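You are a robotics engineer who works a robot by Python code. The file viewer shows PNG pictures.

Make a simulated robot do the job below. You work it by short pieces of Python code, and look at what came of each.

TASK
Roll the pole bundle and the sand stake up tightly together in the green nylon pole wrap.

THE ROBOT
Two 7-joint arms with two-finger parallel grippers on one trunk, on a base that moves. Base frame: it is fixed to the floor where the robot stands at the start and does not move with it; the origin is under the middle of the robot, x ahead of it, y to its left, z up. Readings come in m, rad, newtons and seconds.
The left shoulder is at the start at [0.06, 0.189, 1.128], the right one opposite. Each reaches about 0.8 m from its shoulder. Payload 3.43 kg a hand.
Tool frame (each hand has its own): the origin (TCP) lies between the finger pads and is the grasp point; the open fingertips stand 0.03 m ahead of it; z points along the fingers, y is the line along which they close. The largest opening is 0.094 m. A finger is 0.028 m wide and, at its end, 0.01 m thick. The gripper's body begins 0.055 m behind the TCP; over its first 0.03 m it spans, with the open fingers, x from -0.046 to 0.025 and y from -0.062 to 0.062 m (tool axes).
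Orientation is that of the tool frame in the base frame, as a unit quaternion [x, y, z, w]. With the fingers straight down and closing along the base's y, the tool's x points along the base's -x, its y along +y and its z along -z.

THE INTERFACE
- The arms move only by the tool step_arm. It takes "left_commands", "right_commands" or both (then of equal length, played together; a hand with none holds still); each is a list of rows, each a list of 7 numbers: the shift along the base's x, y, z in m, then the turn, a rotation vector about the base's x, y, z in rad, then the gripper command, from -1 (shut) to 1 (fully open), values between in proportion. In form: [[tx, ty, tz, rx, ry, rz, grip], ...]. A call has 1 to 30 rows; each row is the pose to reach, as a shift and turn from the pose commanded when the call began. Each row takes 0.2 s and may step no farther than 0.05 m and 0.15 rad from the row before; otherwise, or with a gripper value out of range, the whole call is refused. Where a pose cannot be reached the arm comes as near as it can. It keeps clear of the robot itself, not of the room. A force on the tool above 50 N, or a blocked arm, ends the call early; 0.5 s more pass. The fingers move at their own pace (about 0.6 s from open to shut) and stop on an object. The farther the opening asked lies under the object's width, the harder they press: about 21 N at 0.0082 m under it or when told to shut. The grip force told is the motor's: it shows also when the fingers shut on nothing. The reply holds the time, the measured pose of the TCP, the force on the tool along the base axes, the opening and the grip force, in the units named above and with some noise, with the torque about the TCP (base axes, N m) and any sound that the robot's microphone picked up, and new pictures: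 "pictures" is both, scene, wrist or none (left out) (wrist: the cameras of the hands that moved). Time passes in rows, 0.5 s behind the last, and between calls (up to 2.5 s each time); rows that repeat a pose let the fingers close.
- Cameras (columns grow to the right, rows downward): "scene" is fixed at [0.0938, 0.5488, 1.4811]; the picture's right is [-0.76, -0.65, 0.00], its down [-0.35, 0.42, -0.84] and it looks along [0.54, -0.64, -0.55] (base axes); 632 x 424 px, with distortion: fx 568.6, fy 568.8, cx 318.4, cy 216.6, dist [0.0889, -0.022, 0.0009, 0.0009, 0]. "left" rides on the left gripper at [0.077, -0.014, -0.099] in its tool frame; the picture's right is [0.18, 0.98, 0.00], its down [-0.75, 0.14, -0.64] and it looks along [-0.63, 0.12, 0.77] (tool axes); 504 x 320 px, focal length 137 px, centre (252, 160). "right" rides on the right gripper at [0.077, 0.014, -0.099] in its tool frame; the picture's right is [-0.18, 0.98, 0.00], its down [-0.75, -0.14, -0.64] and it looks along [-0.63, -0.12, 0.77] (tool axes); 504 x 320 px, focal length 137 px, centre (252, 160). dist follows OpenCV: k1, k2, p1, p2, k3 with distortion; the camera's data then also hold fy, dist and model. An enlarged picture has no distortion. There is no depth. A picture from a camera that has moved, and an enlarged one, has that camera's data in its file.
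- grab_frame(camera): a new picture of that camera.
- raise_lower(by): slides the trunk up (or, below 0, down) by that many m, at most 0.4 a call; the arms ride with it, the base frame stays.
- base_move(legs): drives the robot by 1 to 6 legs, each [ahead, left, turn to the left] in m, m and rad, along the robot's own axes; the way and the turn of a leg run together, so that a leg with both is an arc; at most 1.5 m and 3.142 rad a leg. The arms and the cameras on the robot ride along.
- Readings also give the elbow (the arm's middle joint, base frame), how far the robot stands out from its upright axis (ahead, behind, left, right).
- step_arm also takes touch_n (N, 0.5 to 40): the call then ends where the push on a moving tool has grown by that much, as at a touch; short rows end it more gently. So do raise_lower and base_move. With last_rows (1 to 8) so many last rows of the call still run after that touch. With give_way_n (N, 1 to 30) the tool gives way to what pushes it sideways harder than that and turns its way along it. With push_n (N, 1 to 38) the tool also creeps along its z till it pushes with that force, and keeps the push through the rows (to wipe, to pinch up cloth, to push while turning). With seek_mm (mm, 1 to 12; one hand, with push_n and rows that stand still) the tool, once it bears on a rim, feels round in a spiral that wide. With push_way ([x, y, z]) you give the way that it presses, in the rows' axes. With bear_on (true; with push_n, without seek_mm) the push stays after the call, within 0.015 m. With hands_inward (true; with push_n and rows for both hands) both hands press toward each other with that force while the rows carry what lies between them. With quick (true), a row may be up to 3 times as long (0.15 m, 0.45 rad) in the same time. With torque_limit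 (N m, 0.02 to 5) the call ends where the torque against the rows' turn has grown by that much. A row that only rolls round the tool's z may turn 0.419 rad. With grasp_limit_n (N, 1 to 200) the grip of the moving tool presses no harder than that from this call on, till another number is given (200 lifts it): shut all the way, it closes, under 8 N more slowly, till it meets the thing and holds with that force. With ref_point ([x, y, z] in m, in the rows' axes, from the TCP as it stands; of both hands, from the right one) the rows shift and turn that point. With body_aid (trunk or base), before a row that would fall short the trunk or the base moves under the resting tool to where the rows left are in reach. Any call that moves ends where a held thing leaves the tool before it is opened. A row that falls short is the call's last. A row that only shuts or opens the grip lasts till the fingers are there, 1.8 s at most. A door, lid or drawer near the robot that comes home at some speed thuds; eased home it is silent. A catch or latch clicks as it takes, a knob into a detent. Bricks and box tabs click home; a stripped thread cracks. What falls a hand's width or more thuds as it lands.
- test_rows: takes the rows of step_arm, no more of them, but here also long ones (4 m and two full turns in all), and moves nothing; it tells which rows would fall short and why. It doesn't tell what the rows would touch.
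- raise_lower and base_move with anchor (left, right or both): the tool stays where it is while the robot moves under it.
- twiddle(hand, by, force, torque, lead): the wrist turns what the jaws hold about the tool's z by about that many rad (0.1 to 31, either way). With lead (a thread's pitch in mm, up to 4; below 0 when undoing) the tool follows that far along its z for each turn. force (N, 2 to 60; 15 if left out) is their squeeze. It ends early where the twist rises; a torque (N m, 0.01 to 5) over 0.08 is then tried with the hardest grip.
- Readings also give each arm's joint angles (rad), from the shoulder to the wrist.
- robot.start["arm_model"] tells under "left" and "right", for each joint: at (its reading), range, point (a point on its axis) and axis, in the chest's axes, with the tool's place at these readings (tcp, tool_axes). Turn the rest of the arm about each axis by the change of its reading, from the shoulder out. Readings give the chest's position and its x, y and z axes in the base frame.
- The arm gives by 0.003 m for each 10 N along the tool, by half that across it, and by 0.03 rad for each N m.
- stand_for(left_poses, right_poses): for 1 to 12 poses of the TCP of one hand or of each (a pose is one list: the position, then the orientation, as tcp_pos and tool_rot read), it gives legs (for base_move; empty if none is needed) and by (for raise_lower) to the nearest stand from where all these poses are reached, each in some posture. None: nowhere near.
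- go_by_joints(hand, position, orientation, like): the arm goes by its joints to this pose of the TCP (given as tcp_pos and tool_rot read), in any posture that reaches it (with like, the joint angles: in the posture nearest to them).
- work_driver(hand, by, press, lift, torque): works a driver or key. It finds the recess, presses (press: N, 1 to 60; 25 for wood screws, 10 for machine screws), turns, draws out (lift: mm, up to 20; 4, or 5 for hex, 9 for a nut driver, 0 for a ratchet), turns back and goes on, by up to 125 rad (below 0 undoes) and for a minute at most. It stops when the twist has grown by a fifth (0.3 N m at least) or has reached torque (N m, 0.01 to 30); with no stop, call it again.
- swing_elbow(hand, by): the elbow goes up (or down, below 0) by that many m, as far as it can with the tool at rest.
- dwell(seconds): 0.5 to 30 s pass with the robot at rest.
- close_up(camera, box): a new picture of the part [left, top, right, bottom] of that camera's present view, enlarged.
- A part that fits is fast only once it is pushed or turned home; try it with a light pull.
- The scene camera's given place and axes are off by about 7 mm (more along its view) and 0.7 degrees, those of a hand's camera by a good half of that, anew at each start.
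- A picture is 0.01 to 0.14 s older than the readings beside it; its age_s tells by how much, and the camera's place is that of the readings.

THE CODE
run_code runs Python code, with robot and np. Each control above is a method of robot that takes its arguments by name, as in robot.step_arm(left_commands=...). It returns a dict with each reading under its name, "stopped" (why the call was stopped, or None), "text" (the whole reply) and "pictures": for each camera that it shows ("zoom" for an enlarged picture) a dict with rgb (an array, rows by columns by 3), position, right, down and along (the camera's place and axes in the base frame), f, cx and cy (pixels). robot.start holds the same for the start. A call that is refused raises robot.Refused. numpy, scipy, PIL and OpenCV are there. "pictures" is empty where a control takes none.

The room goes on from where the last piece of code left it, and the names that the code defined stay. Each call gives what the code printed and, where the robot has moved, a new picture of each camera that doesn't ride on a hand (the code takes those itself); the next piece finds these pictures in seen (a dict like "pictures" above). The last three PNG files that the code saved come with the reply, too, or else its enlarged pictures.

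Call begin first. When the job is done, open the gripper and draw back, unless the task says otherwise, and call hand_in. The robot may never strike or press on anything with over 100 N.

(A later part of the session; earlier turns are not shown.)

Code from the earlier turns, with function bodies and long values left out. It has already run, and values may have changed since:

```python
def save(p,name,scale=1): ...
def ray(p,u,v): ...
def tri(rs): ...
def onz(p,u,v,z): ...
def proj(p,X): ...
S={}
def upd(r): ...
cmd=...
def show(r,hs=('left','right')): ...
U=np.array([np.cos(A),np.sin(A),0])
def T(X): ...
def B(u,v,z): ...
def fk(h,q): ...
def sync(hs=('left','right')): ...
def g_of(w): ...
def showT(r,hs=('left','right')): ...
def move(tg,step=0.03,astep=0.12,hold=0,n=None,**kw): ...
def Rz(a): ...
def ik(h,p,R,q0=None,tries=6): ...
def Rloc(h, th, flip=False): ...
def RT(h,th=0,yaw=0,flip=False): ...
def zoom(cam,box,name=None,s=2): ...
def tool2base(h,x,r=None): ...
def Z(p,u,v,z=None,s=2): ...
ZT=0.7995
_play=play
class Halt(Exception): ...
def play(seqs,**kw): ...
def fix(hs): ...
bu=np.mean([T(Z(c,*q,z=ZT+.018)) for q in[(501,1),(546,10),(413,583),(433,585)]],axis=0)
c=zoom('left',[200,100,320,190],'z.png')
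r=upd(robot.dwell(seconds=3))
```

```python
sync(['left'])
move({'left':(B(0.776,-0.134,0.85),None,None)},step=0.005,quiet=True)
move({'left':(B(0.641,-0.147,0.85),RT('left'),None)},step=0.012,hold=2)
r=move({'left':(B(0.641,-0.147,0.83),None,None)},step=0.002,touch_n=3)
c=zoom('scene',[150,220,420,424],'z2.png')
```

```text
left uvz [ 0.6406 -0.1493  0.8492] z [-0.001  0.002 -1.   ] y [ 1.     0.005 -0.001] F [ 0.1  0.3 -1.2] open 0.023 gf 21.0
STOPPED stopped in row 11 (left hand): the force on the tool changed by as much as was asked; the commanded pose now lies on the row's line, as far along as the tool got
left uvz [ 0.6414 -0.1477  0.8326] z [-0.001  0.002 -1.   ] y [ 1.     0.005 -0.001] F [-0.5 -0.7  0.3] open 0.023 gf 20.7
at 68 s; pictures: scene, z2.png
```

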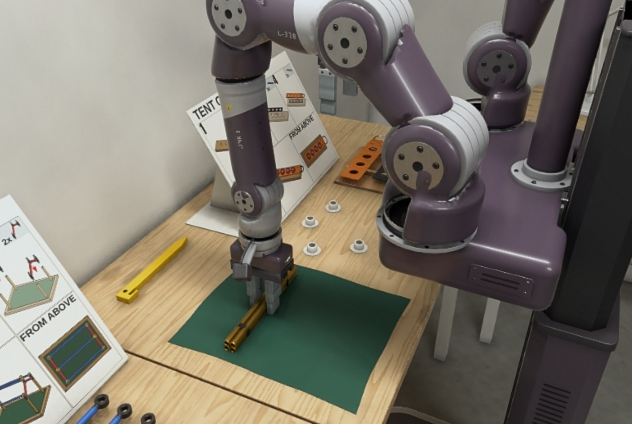

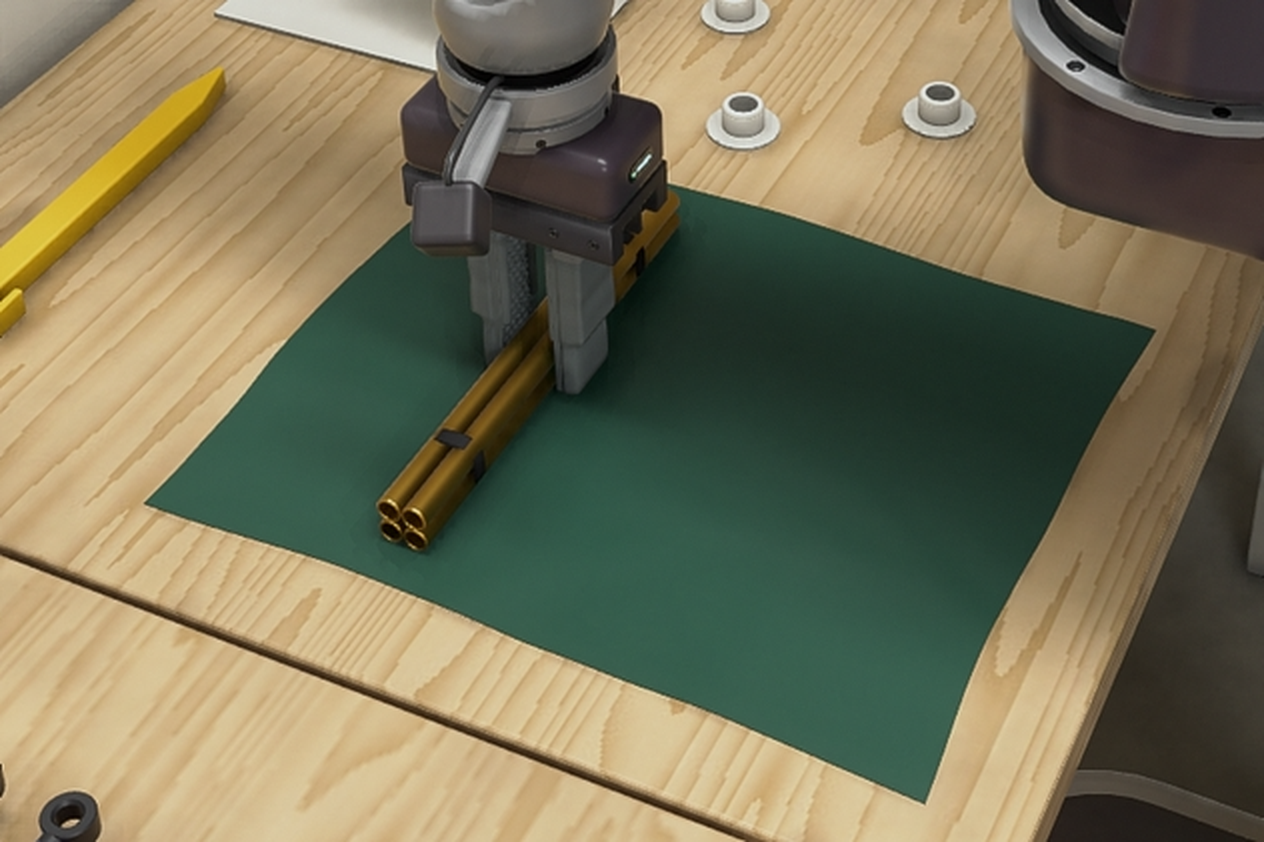

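```python
move({'left':(cmd['left']['p']+[0,0,.0006],None,g_of(.036))},hold=2)
move({'left':(B(0.641,-0.147,0.90),None,None)},step=0.012,hold=1)
fix(['left'])
cb=zoom('left',[130,0,400,200],'z.png')
move({'left':(B(0.883,-0.152,0.885),RT('left',yaw=1),g_of(.04))},hold=2)
fix(['left']);print(S['left_joint angles'])
c=zoom('left',[170,0,400,200],'z2.png')
```

```text
left uvz [ 0.6412 -0.1478  0.8336] z [-0.004 -0.001 -1.   ] y [ 1.     0.003 -0.004] F [ 1.3 -0.4 -0.9] open 0.036 gf 0.1
left uvz [ 0.6409 -0.1481  0.9002] z [-0.004 -0.001 -1.   ] y [ 1.     0.003 -0.004] F [0.3 0.  0.4] open 0.036 gf 0.1
left uvz [ 0.8819 -0.1511  0.8849] z [ 0.  0. -1.] y [1.    0.023 0.   ] F [0.2 0.9 0.6] open 0.04 gf 0.1
[-0.051, 1.141, 0.087, 1.19, 0.0, 0.721, -1.496]
at 74 s; pictures: scene, z.png, z2.png
```

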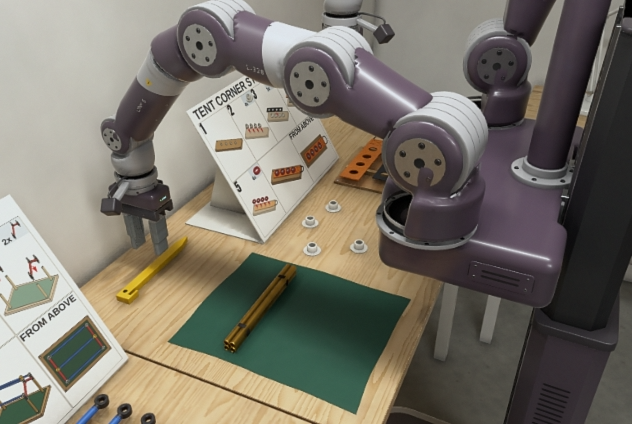

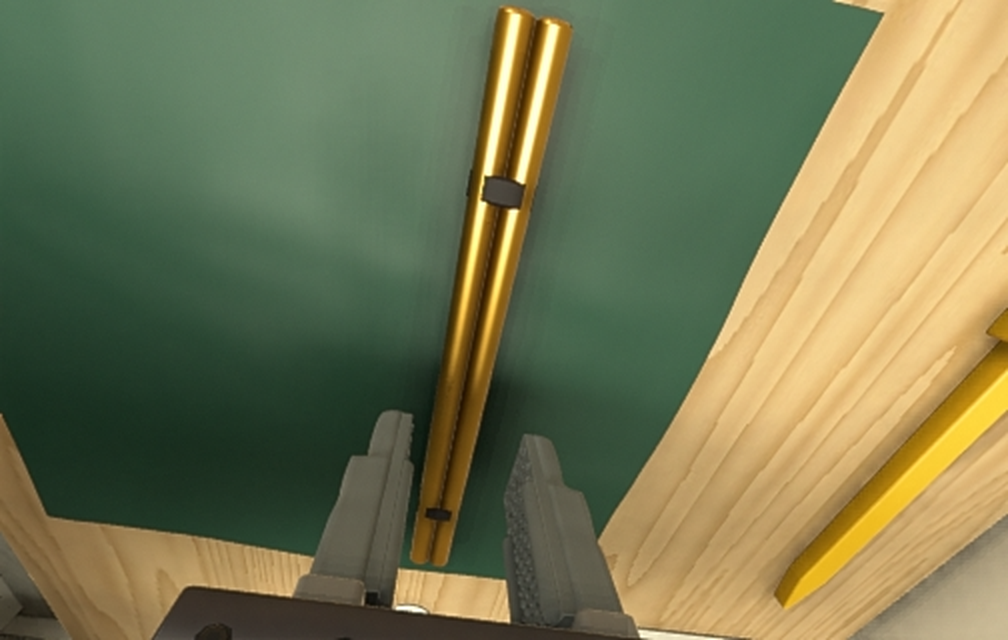

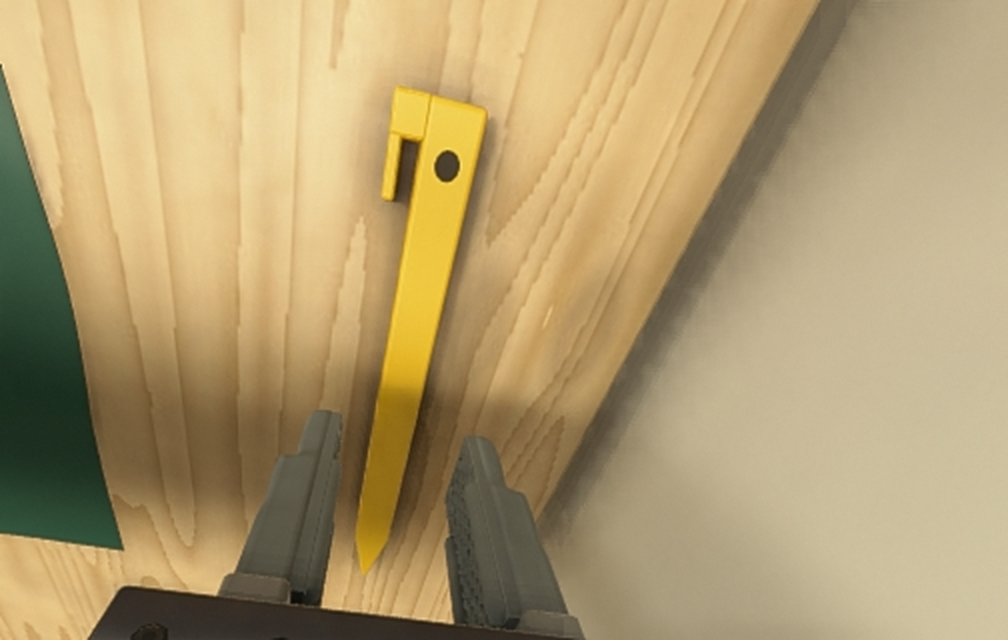

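```python
for q in[(514,10),(554,22),(419,562),(439,564),(503,192),(438,514)]:print('bundle',T(Z(cb,*q,z=ZT+.0195)))
print('cloth',T(Z(cb,884,13)),T(Z(cb,48,516)),T(Z(cb,450,575)))
for q in[(396,87),(430,95),(487,108),(383,198),(405,250),(454,258),(381,400),(419,405),(364,574)]:print('stake',T(Z(c,*q,z=ZT+.012)))
su=np.mean([T(Z(c,*q,z=ZT+.012)) for q in[(381,400),(419,405)]],axis=0)[0]
move({'left':(B(su+.001,-0.152,0.845),RT('left',yaw=1.2),g_of(.036))},step=.015,hold=1)
r=move({'left':(B(su+.001,-0.152,0.825),None,None)},step=0.002,touch_n=3)
sync(['left'])
r=move({'left':(cmd['left']['p']+[0,0,.0003],None,None)},hold=1)
r=move({'left':(None,None,-1)},hold=3)
r=move({'left':(cmd['left']['p']+[0,0,.010],None,None)},step=0.004,hold=4)
r=upd(robot.dwell(seconds=3));showT(r,['left']);print(r['left_wrist_torque'])
c=zoom('left',[170,0,400,200],'z.png')
c2=zoom('scene',[100,210,220,320],'z2.png')
```

```text
bundle [ 0.6339 -0.0393  0.819 ]
bundle [ 0.6453 -0.0393  0.819 ]
bundle [ 0.6357 -0.261   0.819 ]
bundle [ 0.6476 -0.2604  0.819 ]
bundle [ 0.6408 -0.079   0.819 ]
bundle [ 0.6411 -0.2219  0.819 ]
cloth [ 0.7453 -0.0155  0.7995] [ 0.4127 -0.2845  0.7995] [ 0.659  -0.2903  0.7995]
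stake [ 0.8616 -0.0609  0.8115]
stake [ 0.8714 -0.0605  0.8115]
stake [ 0.8883 -0.0598  0.8115]
stake [ 0.8627 -0.0869  0.8115]
stake [ 0.8727 -0.0996  0.8115]
stake [ 0.8898 -0.0985  0.8115]
stake [ 0.8746 -0.1556  0.8115]
stake [ 0.8909 -0.1545  0.8115]
stake [ 0.8846 -0.2648  0.8115]
left uvz [ 0.8828 -0.1522  0.8447] z [-0.004  0.002 -1.   ] y [ 1.     0.013 -0.004] F [-0.   0.7 -0.5] open 0.036 gf 0.0
STOPPED stopped in row 11 (left hand): the force on the tool changed by as much as was asked; the commanded pose now lies on the row's line, as far along as the tool got
left uvz [ 0.8837 -0.1518  0.8304] z [-0.004  0.002 -1.   ] y [ 1.     0.013 -0.004] F [0.3 0.3 0.3] open 0.036 gf 0.1
left uvz [ 0.8852 -0.1522  0.8299] z [-0.004  0.002 -1.   ] y [ 1.     0.013 -0.004] F [0.5 0.7 0.5] open 0.036 gf 0.1
left uvz [ 0.8849 -0.1516  0.8299] z [-0.004  0.002 -1.   ] y [ 1.     0.013 -0.004] F [0.3 0.6 0.4] open 0.0171 gf 21.1
left uvz [ 0.8854 -0.1514  0.84  ] z [-0.007  0.002 -1.   ] y [ 1.     0.013 -0.007] F [-0.4  0.5  0. ] open 0.0168 gf 20.7
left uvz [ 0.8855 -0.1516  0.84  ] z [-0.007  0.002 -1.   ] y [ 1.     0.013 -0.007] F [ 0.2  0.9 -0.6] open 0.0168 gf 21.2
[0.0, 0.01, 0.01]
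at 85 s; pictures: scene, z.png, z2.png
```

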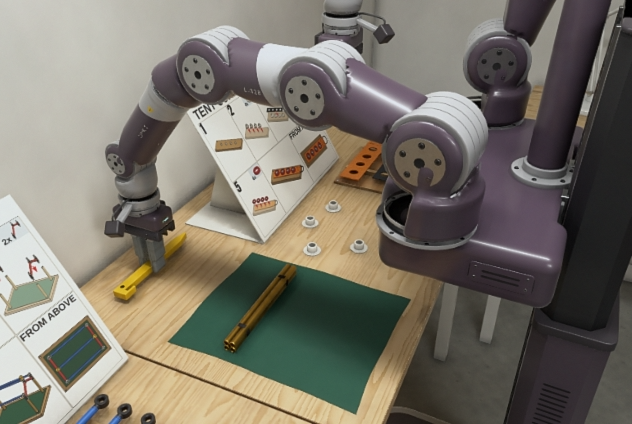

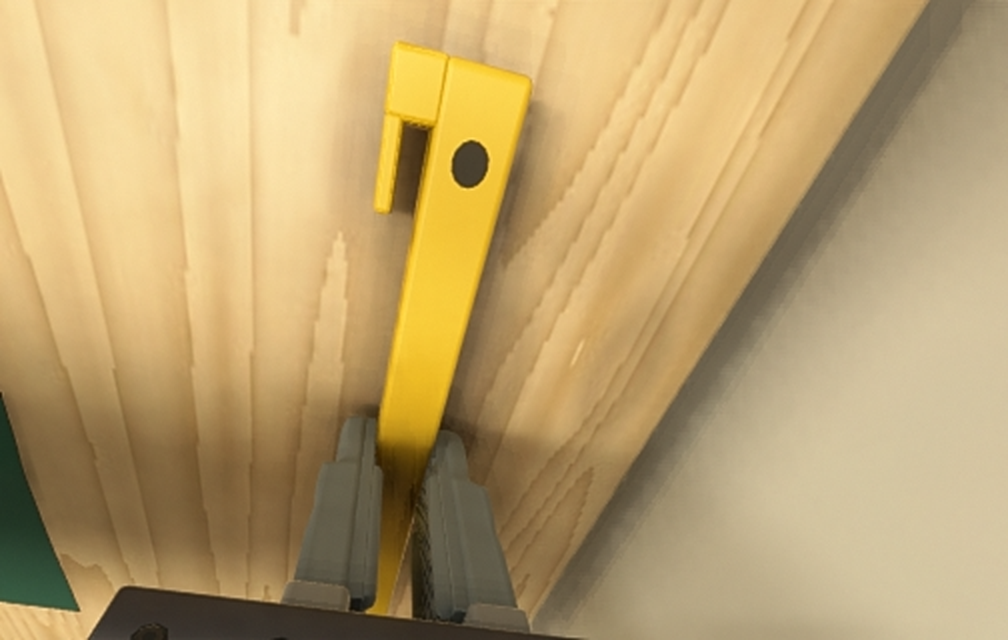

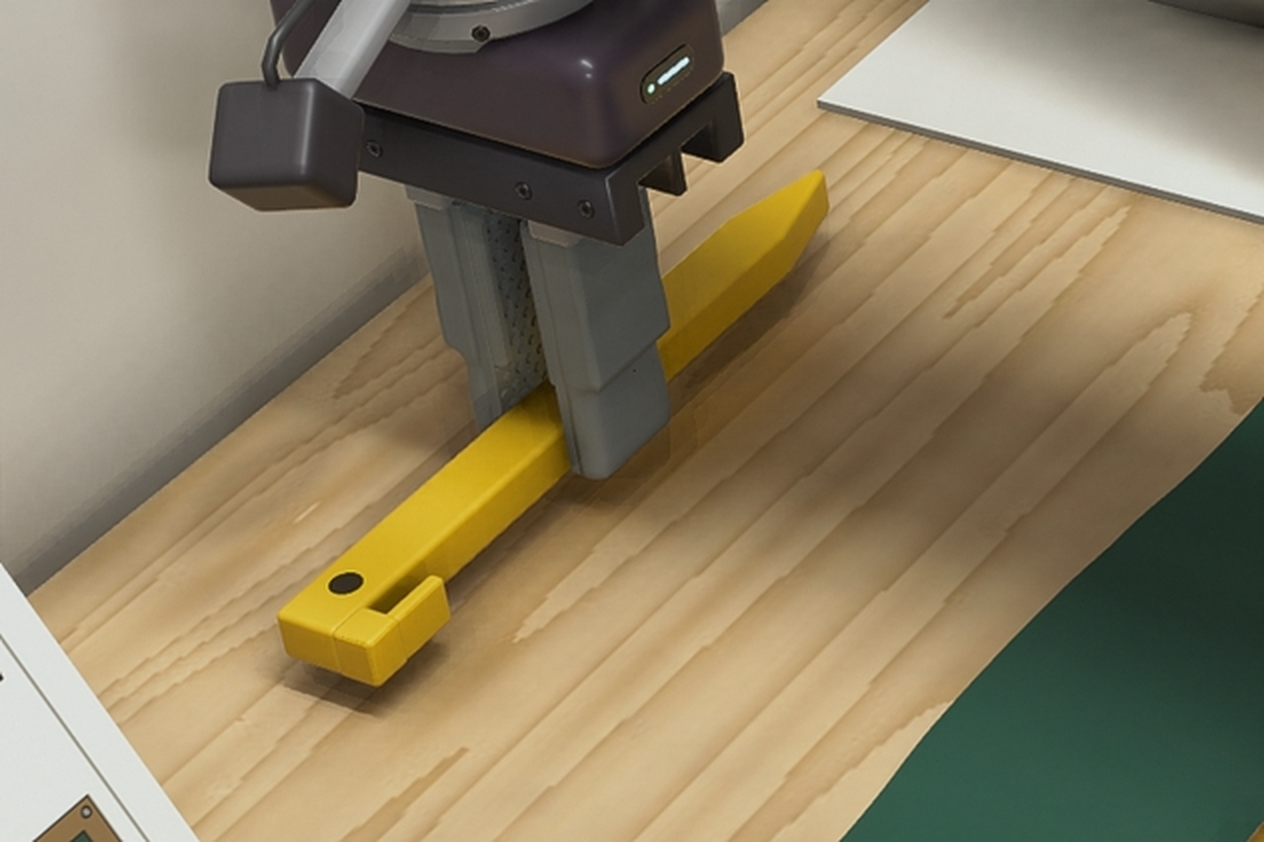

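```python
sync(['left'])
move({'left':(B(0.87,-0.150,0.848),None,None)},step=0.008,quiet=True)
move({'left':(B(0.72,-0.14,0.85),RT('left'),None)},step=0.012,quiet=True)
move({'left':(B(0.69,-0.14,0.867),RT('left'),None)},step=0.008,quiet=True)
move({'left':(B(0.642,-0.14,0.867),RT('left'),None)},step=0.008,hold=2)
fix(['left']);showT(S,['left'])
c=zoom('left',[170,0,400,200],'z.png')
c2=zoom('scene',[190,250,320,370],'z2.png')
```

```text
left uvz [ 0.6394 -0.1392  0.8672] z [ 0.006 -0.001 -1.   ] y [1.    0.003 0.006] F [ 0.4  0.5 -1.1] open 0.0168 gf 20.7
left uvz [ 0.6394 -0.1393  0.8671] z [ 0.006 -0.001 -1.   ] y [1.    0.006 0.006] F [ 0.2  0.4 -0.3] open 0.0168 gf 21.0
at 92 s; pictures: scene, z.png, z2.png
```

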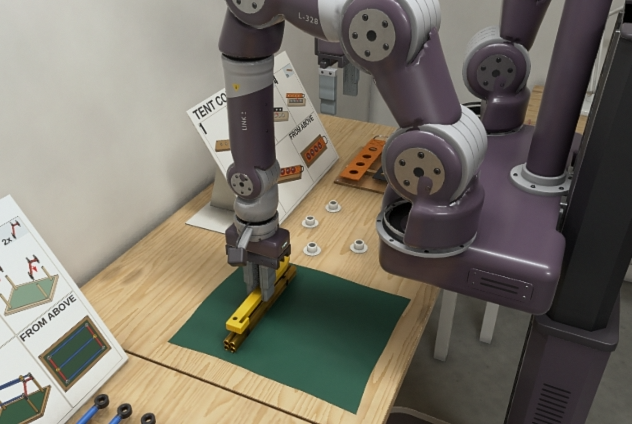

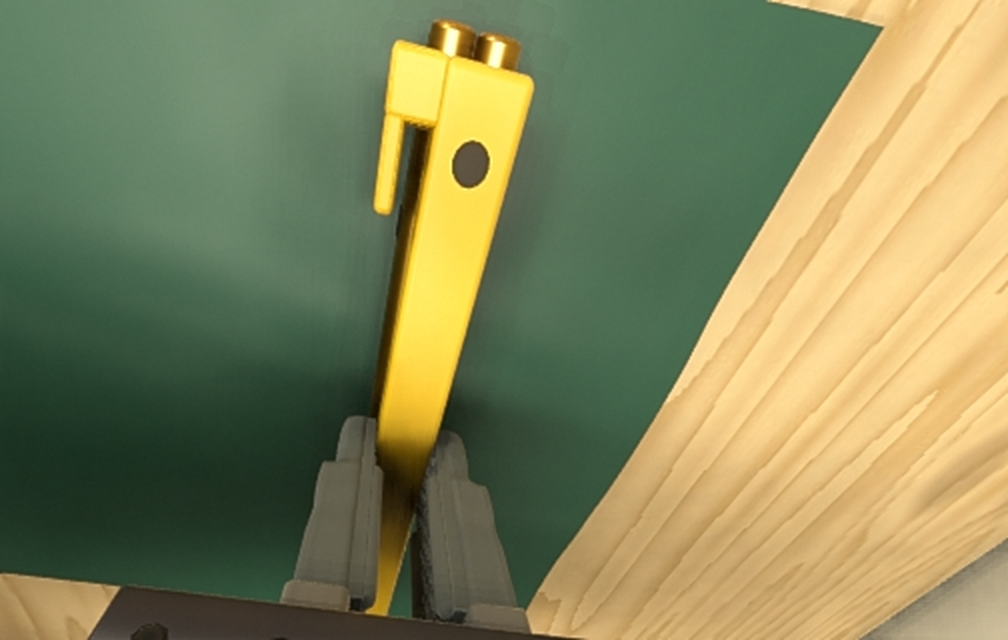

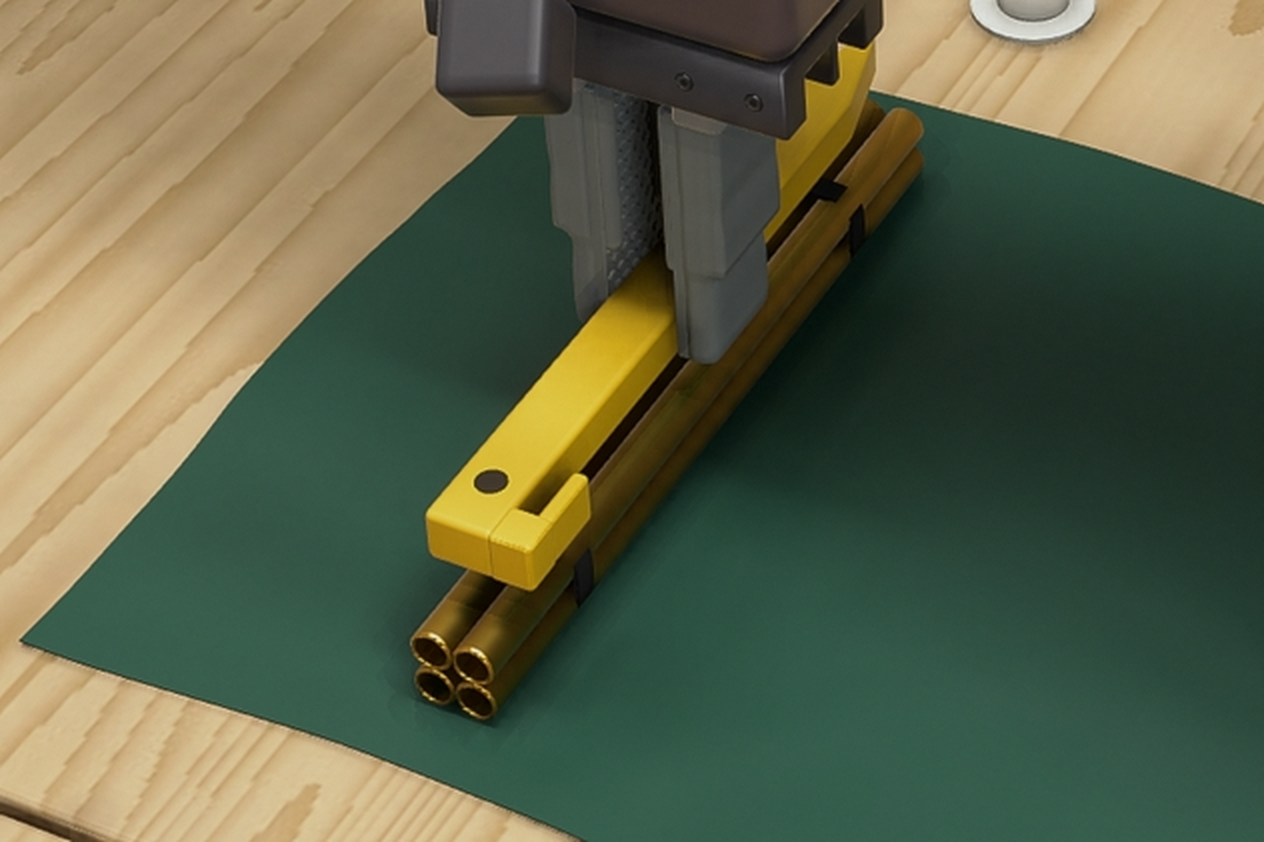

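```python
for q in[(452,24),(499,38)]:print('bundle',T(Z(c,*q,z=ZT+.0195)))
for q in[(448,57),(533,79),(386,400),(447,405)]:print('stake',T(Z(c,*q,z=0.8671-.03+.0115)))
move({'left':(B(0.6408,-0.1393,0.862),None,None)},step=0.003,hold=1)
r=move({'left':(B(0.6408,-0.1393,0.850),None,None)},step=0.001,touch_n=2.5)
c=zoom('left',[170,0,400,200],'z.png')
c2=zoom('scene',[190,250,320,370],'z2.png')
```

```text
bundle [ 0.6337 -0.039   0.819 ]
bundle [ 0.6449 -0.039   0.819 ]
stake [ 0.6323 -0.0477  0.8486]
stake [ 0.6492 -0.0475  0.8486]
stake [ 0.6326 -0.1183  0.8486]
stake [ 0.6504 -0.1165  0.8486]
left uvz [ 0.6421 -0.1403  0.8618] z [ 0.006 -0.001 -1.   ] y [1.    0.006 0.006] F [-0.9  0.1  0.3] open 0.0168 gf 20.8
STOPPED stopped in row 11 (left hand): the force on the tool changed by as much as was asked; the commanded pose now lies on the row's line, as far along as the tool got
left uvz [ 0.6429 -0.1399  0.854 ] z [ 0.006 -0.005 -1.   ] y [1.    0.006 0.006] F [ 0.2  0.3 -0.1] open 0.0168 gf 21.1
at 96 s; pictures: scene, z.png, z2.png
```

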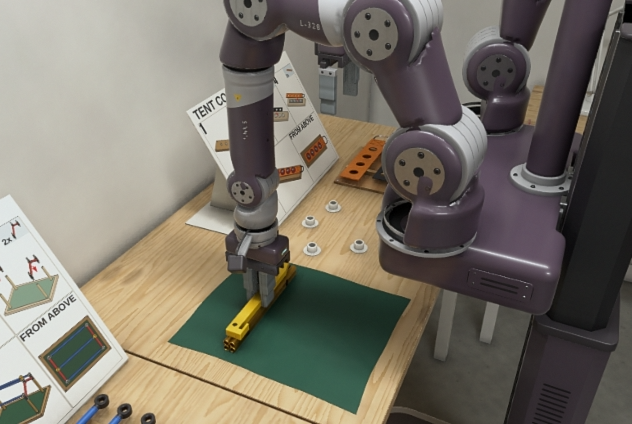

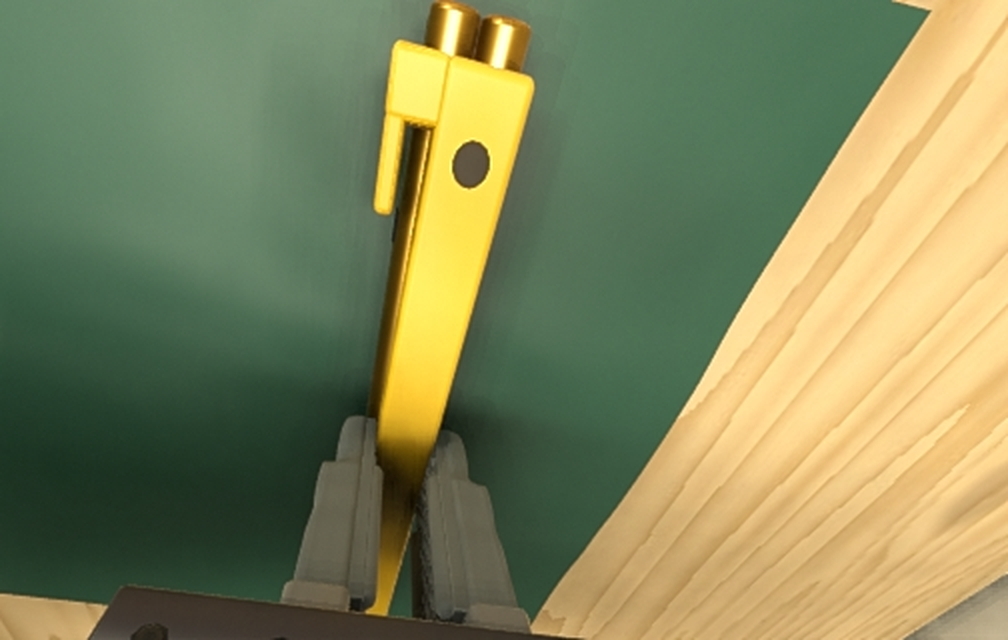

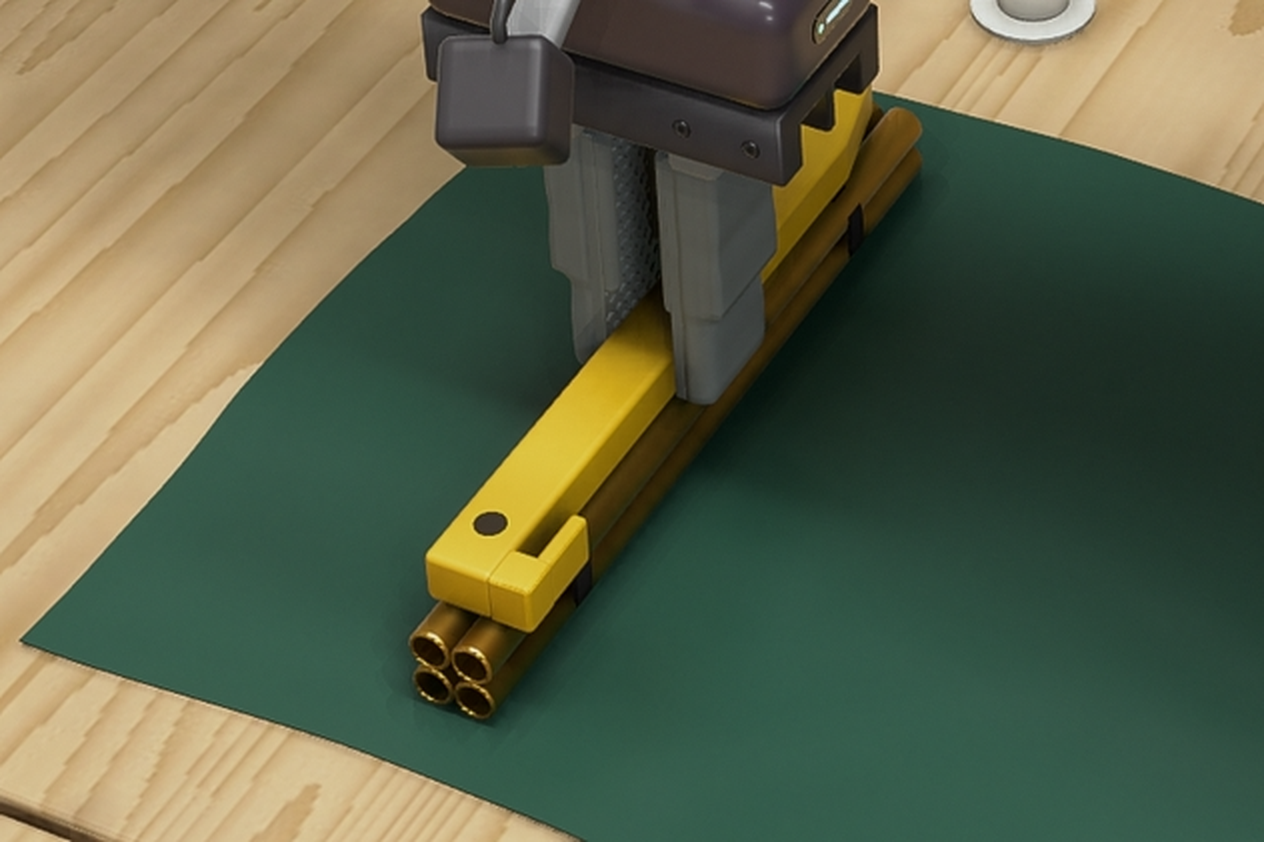

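```python
p=cmd['left']['p'];R=cmd['left']['R']
play({'left':[(p,R,g_of(w)) for w in(.016,.02,.024,.028,.03)]})
move({'left':(B(0.643,-0.14,0.91),None,None)},step=0.01,hold=1)
c=zoom('left',[170,0,400,200],'z.png')
c2=zoom('scene',[190,250,320,370],'z2.png')
```

```text
left uvz [ 0.642 -0.141  0.854] z [ 0.002 -0.003 -1.   ] y [1.    0.006 0.002] F [0.1 0.2 0.3] open 0.028 gf 0.0
left uvz [ 0.6415 -0.1414  0.91  ] z [ 0.007 -0.002 -1.   ] y [1.    0.003 0.007] F [0.6 0.2 0.2] open 0.0299 gf 0.1
at 99 s; pictures: scene, z.png, z2.png
```

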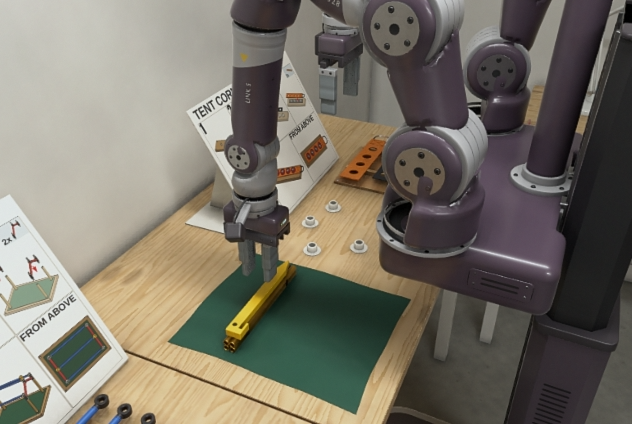

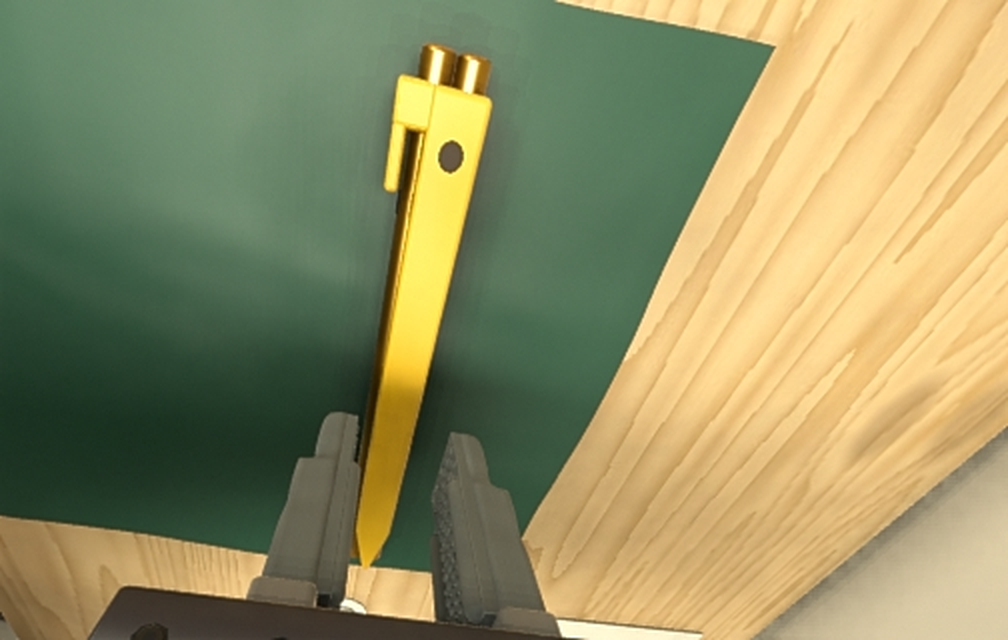

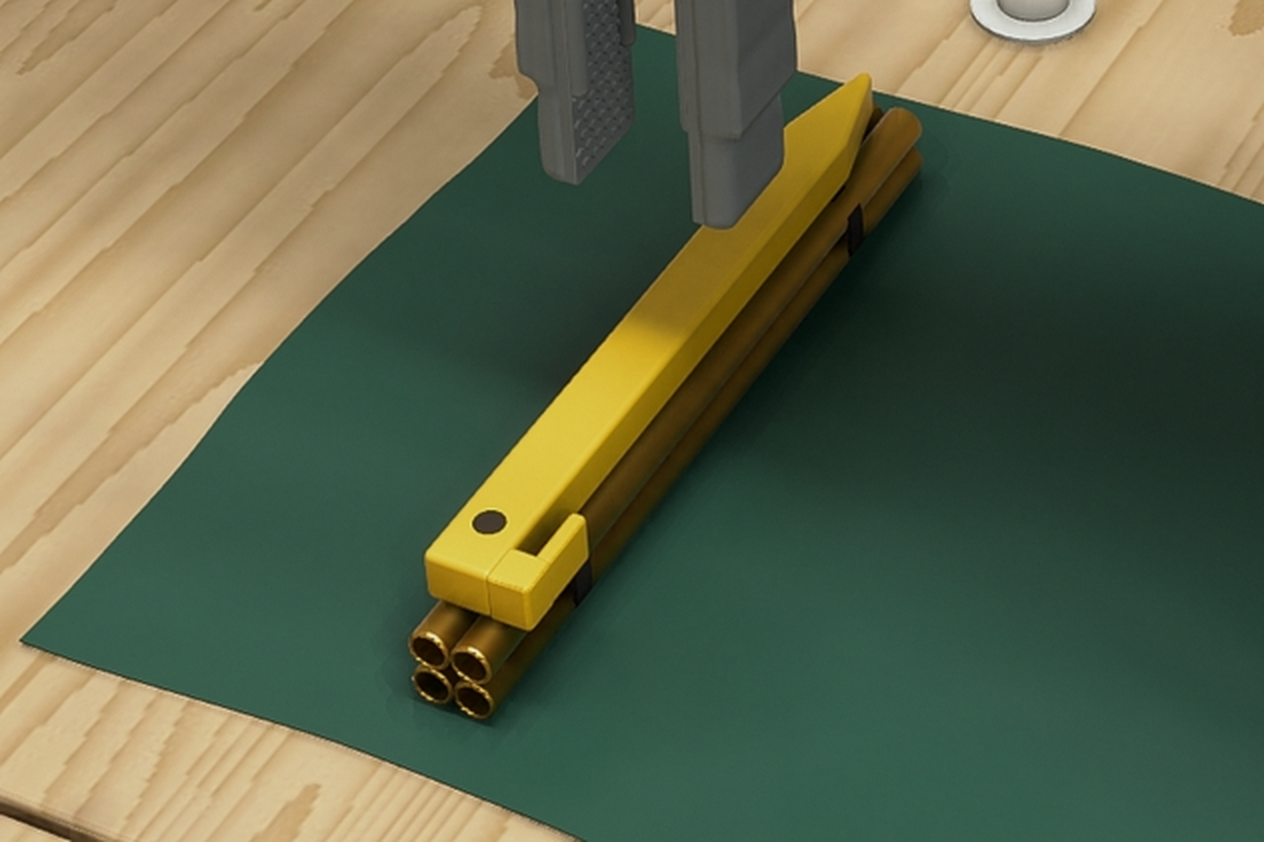

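```python
move({'left':(B(0.66,-0.17,1.0),None,None)},quiet=True)
r=upd(robot.base_move(legs=[[-0.175,0,0],[0,0.16,0]]));print(r['stopped'],r['robot x, y, heading'],r['chest position'],r['stands out']);sync()
print(T([*S['robot x, y, heading'][:2],0]));showT(S)
pr=robot.grab_frame(camera='right')['pictures']['right'];save(pr,'right.png',2)
```

```text
None [0.1696, -0.1097, 0.271] [0.1698, -0.1103, 1.1717] [0.398, 0.261, 0.265, 0.265]
[ 0.1341 -0.151   0.    ]
left uvz [ 0.4847 -0.0111  0.9992] z [ 0.005 -0.004 -1.   ] y [1.    0.006 0.005] F [-0.6 -0.2  0.8] open 0.0299 gf 0.0
right uvz [ 0.4577 -0.2874  1.1061] z [-0.003 -0.004 -1.   ] y [ 0.002  1.    -0.004] F [ 0.4  0.2 -0.3] open 0.0939 gf 0.0
at 103 s; pictures: scene, right.png
```

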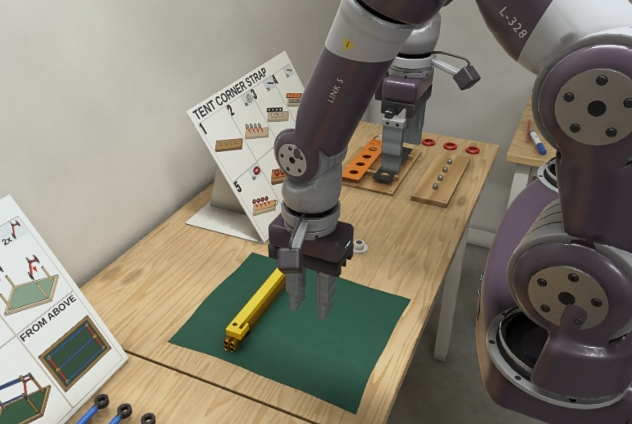

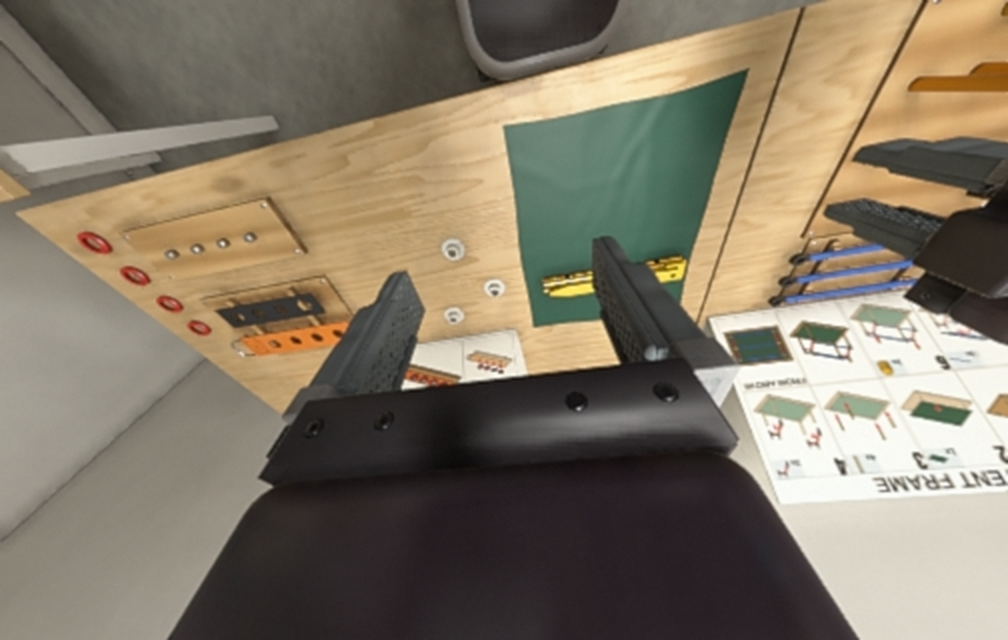

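```python
r=upd(robot.base_move(legs=[[0.022,0,0]]));print(r['stopped'],r['robot x, y, heading'],r['chest position']);sync()
print(T([*S['robot x, y, heading'][:2],0]))
move({'right':(B(0.52,-0.26,1.0),RT('right'),g_of(.03))})
VL,VR=-0.070,-0.230
move({'left':(B(0.70,VL,0.93),RT('left'),g_of(.03)),'right':(B(0.70,VR,0.93),RT('right'),g_of(.03))})
r=move({'left':(B(0.735,VL,0.87),RT('left'),g_of(.03)),'right':(B(0.735,VR,0.87),RT('right'),g_of(.03))},step=.015,hold=2)
print(r['left_joint angles'],r['right_joint angles'])
cl=robot.grab_frame(camera='left')['pictures']['left'];save(cl,'left.png',2)
cr=robot.grab_frame(camera='right')['pictures']['right'];save(cr,'right.png',2)
```

```text
None [0.1905, -0.1085, 0.266] [0.1923, -0.1048, 1.1716]
[ 0.1546 -0.1555  0.    ]
right uvz [ 0.5172 -0.2589  0.9995] z [-0.005  0.006 -1.   ] y [-1.    -0.     0.005] F [-0.2 -0.1  0. ] open 0.0305 gf 0.0
left uvz [ 0.7035 -0.0695  0.9299] z [-0.003  0.    -1.   ] y [ 1.    -0.004 -0.003] F [ 0.7  0.6 -0.8] open 0.0299 gf 0.1
right uvz [ 0.6998 -0.2292  0.9299] z [-0.005  0.006 -1.   ] y [-1.    -0.     0.005] F [ 0.5 -0.   0.8] open 0.0305 gf 0.0
left uvz [ 0.7361 -0.0704  0.8714] z [-0.003  0.    -1.   ] y [ 1.    -0.004 -0.003] F [ 0.7 -0.6  0.5] open 0.0299 gf 0.0
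right uvz [ 0.7334 -0.2287  0.8705] z [-0.005  0.006 -1.   ] y [-1.    -0.     0.005] F [-0.5 -0.4  0.6] open 0.0305 gf 0.1
[-0.199, 1.138, 0.257, 0.934, 0.0, 0.813, -1.375] [-0.213, 1.136, 0.267, 0.92, 0.009, 0.82, -1.363]
at 113 s; pictures: scene, left.png, right.png
```

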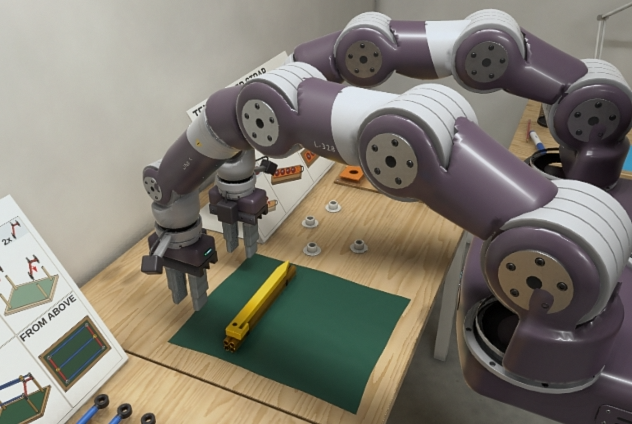

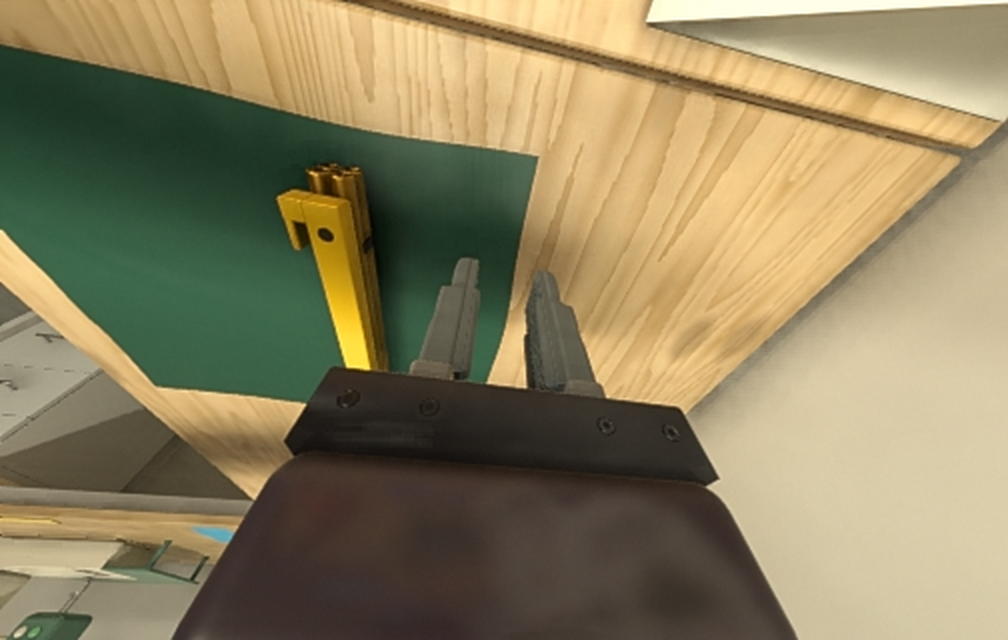

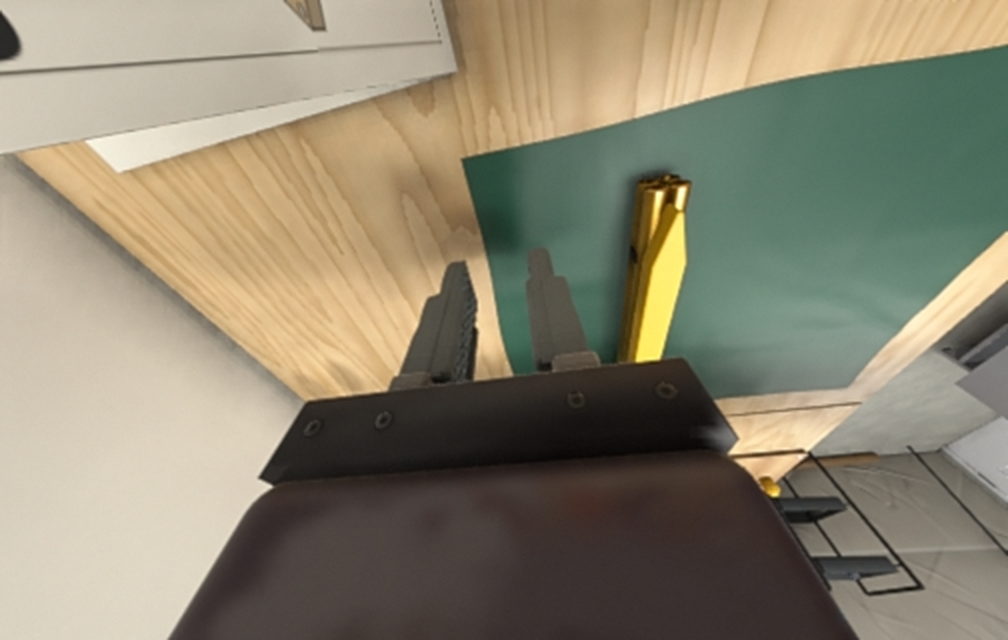

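```python
print('L',[T(Z(cl,*q,z=ZT+.001)) for q in[(538,157),(517,255),(505,325),(487,380)]],T(Z(cl,335,168,z=ZT+.012)))
print('R',[T(Z(cr,*q,z=ZT+.001)) for q in[(461,159),(485,250),(500,325),(512,372)]],T(Z(cr,663,180,z=ZT+.012)))
fix(['left','right'])
# both fingers on the cloth; back finger half over the edge
move({'left':(B(0.727,VL,0.84),RT('left'),g_of(.026))},step=.01,hold=1)
r=move({'left':(B(0.727,VL,0.826),None,None)},step=0.0015,touch_n=3)
c=zoom('left',[190,80,330,200],'z.png')
c2=zoom('scene',[150,270,270,370],'z2.png')
```

```text
L [array([ 0.7429, -0.0155,  0.8005]), array([ 0.7439, -0.0742,  0.8005]), array([ 0.7473, -0.1377,  0.8005]), array([ 0.7429, -0.2126,  0.8005])] [ 0.6389 -0.0379  0.8115]
R [array([ 0.7472, -0.2833,  0.8005]), array([ 0.7466, -0.229 ,  0.8005]), array([ 0.7497, -0.1616,  0.8005]), array([ 0.75  , -0.1   ,  0.8005])] [ 0.6425 -0.2554  0.8115]
left uvz [ 0.7249 -0.0702  0.8386] z [ 0.005  0.004 -1.   ] y [1.    0.006 0.005] F [0.8 0.2 0.4] open 0.0255 gf 0.0
STOPPED stopped in row 8 (left hand): the force on the tool changed by as much as was asked; the commanded pose now lies on the row's line, as far along as the tool got
left uvz [ 0.7249 -0.0698  0.8315] z [ 0.005  0.004 -1.   ] y [1.    0.006 0.005] F [0.9 0.9 1.4] open 0.0255 gf 0.4
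at 117 s; pictures: scene, z.png, z2.png
```

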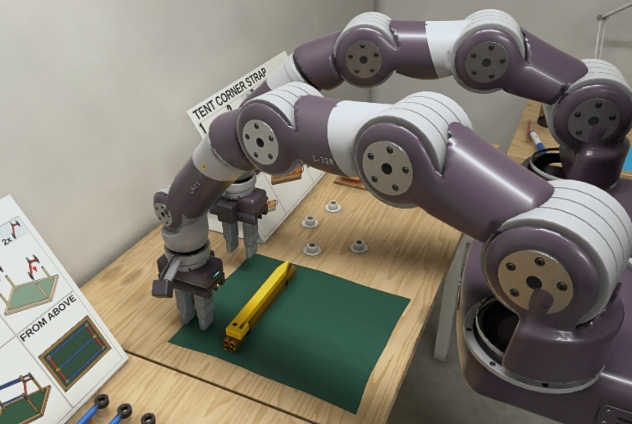

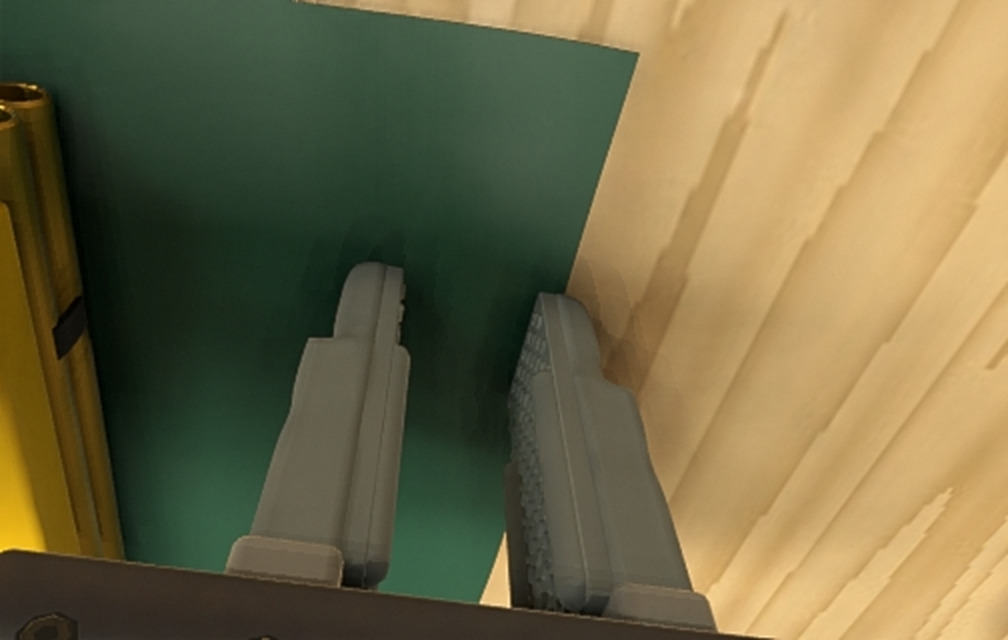

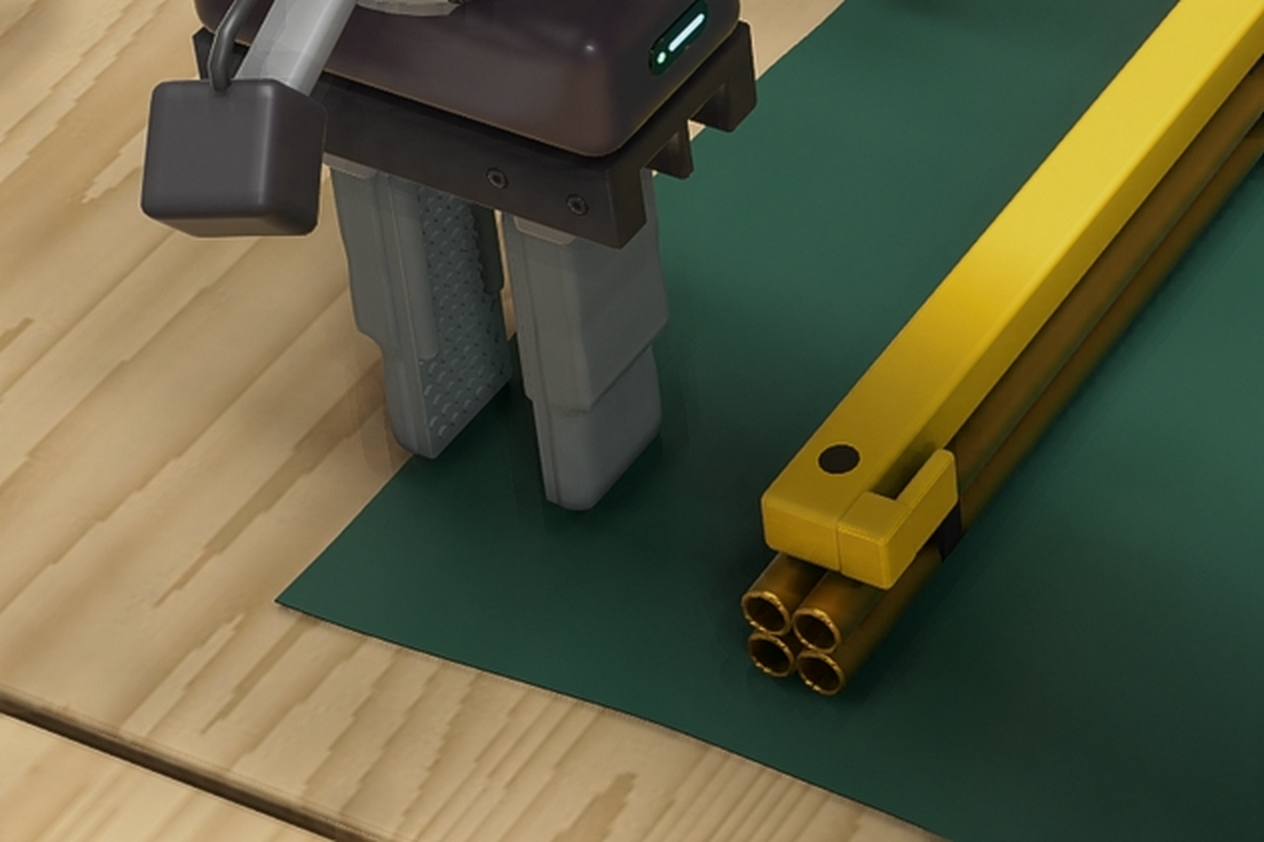

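```python
r=move({'left':(cmd['left']['p']+[0,0,-.0012],None,None)},hold=3)
p=cmd['left']['p'].copy();R=cmd['left']['R']
play({'left':[(p-U*(0.026-w)/2,R,g_of(w)) for w in(.0225,.019,.0155,.012,.012,.012)]})
c=zoom('left',[190,80,330,200],'z.png')
c2=zoom('scene',[150,270,270,370],'z2.png')
```

```text
left uvz [ 0.725  -0.0697  0.8313] z [ 0.006  0.002 -1.   ] y [1.    0.006 0.006] F [-0.3 -0.6  3.6] open 0.0255 gf 0.3
left uvz [ 0.7176 -0.0697  0.8303] z [ 0.006  0.002 -1.   ] y [1.    0.003 0.006] F [-0.1 -0.3  2.6] open 0.0112 gf 0.7
at 119 s; pictures: scene, z.png, z2.png
```

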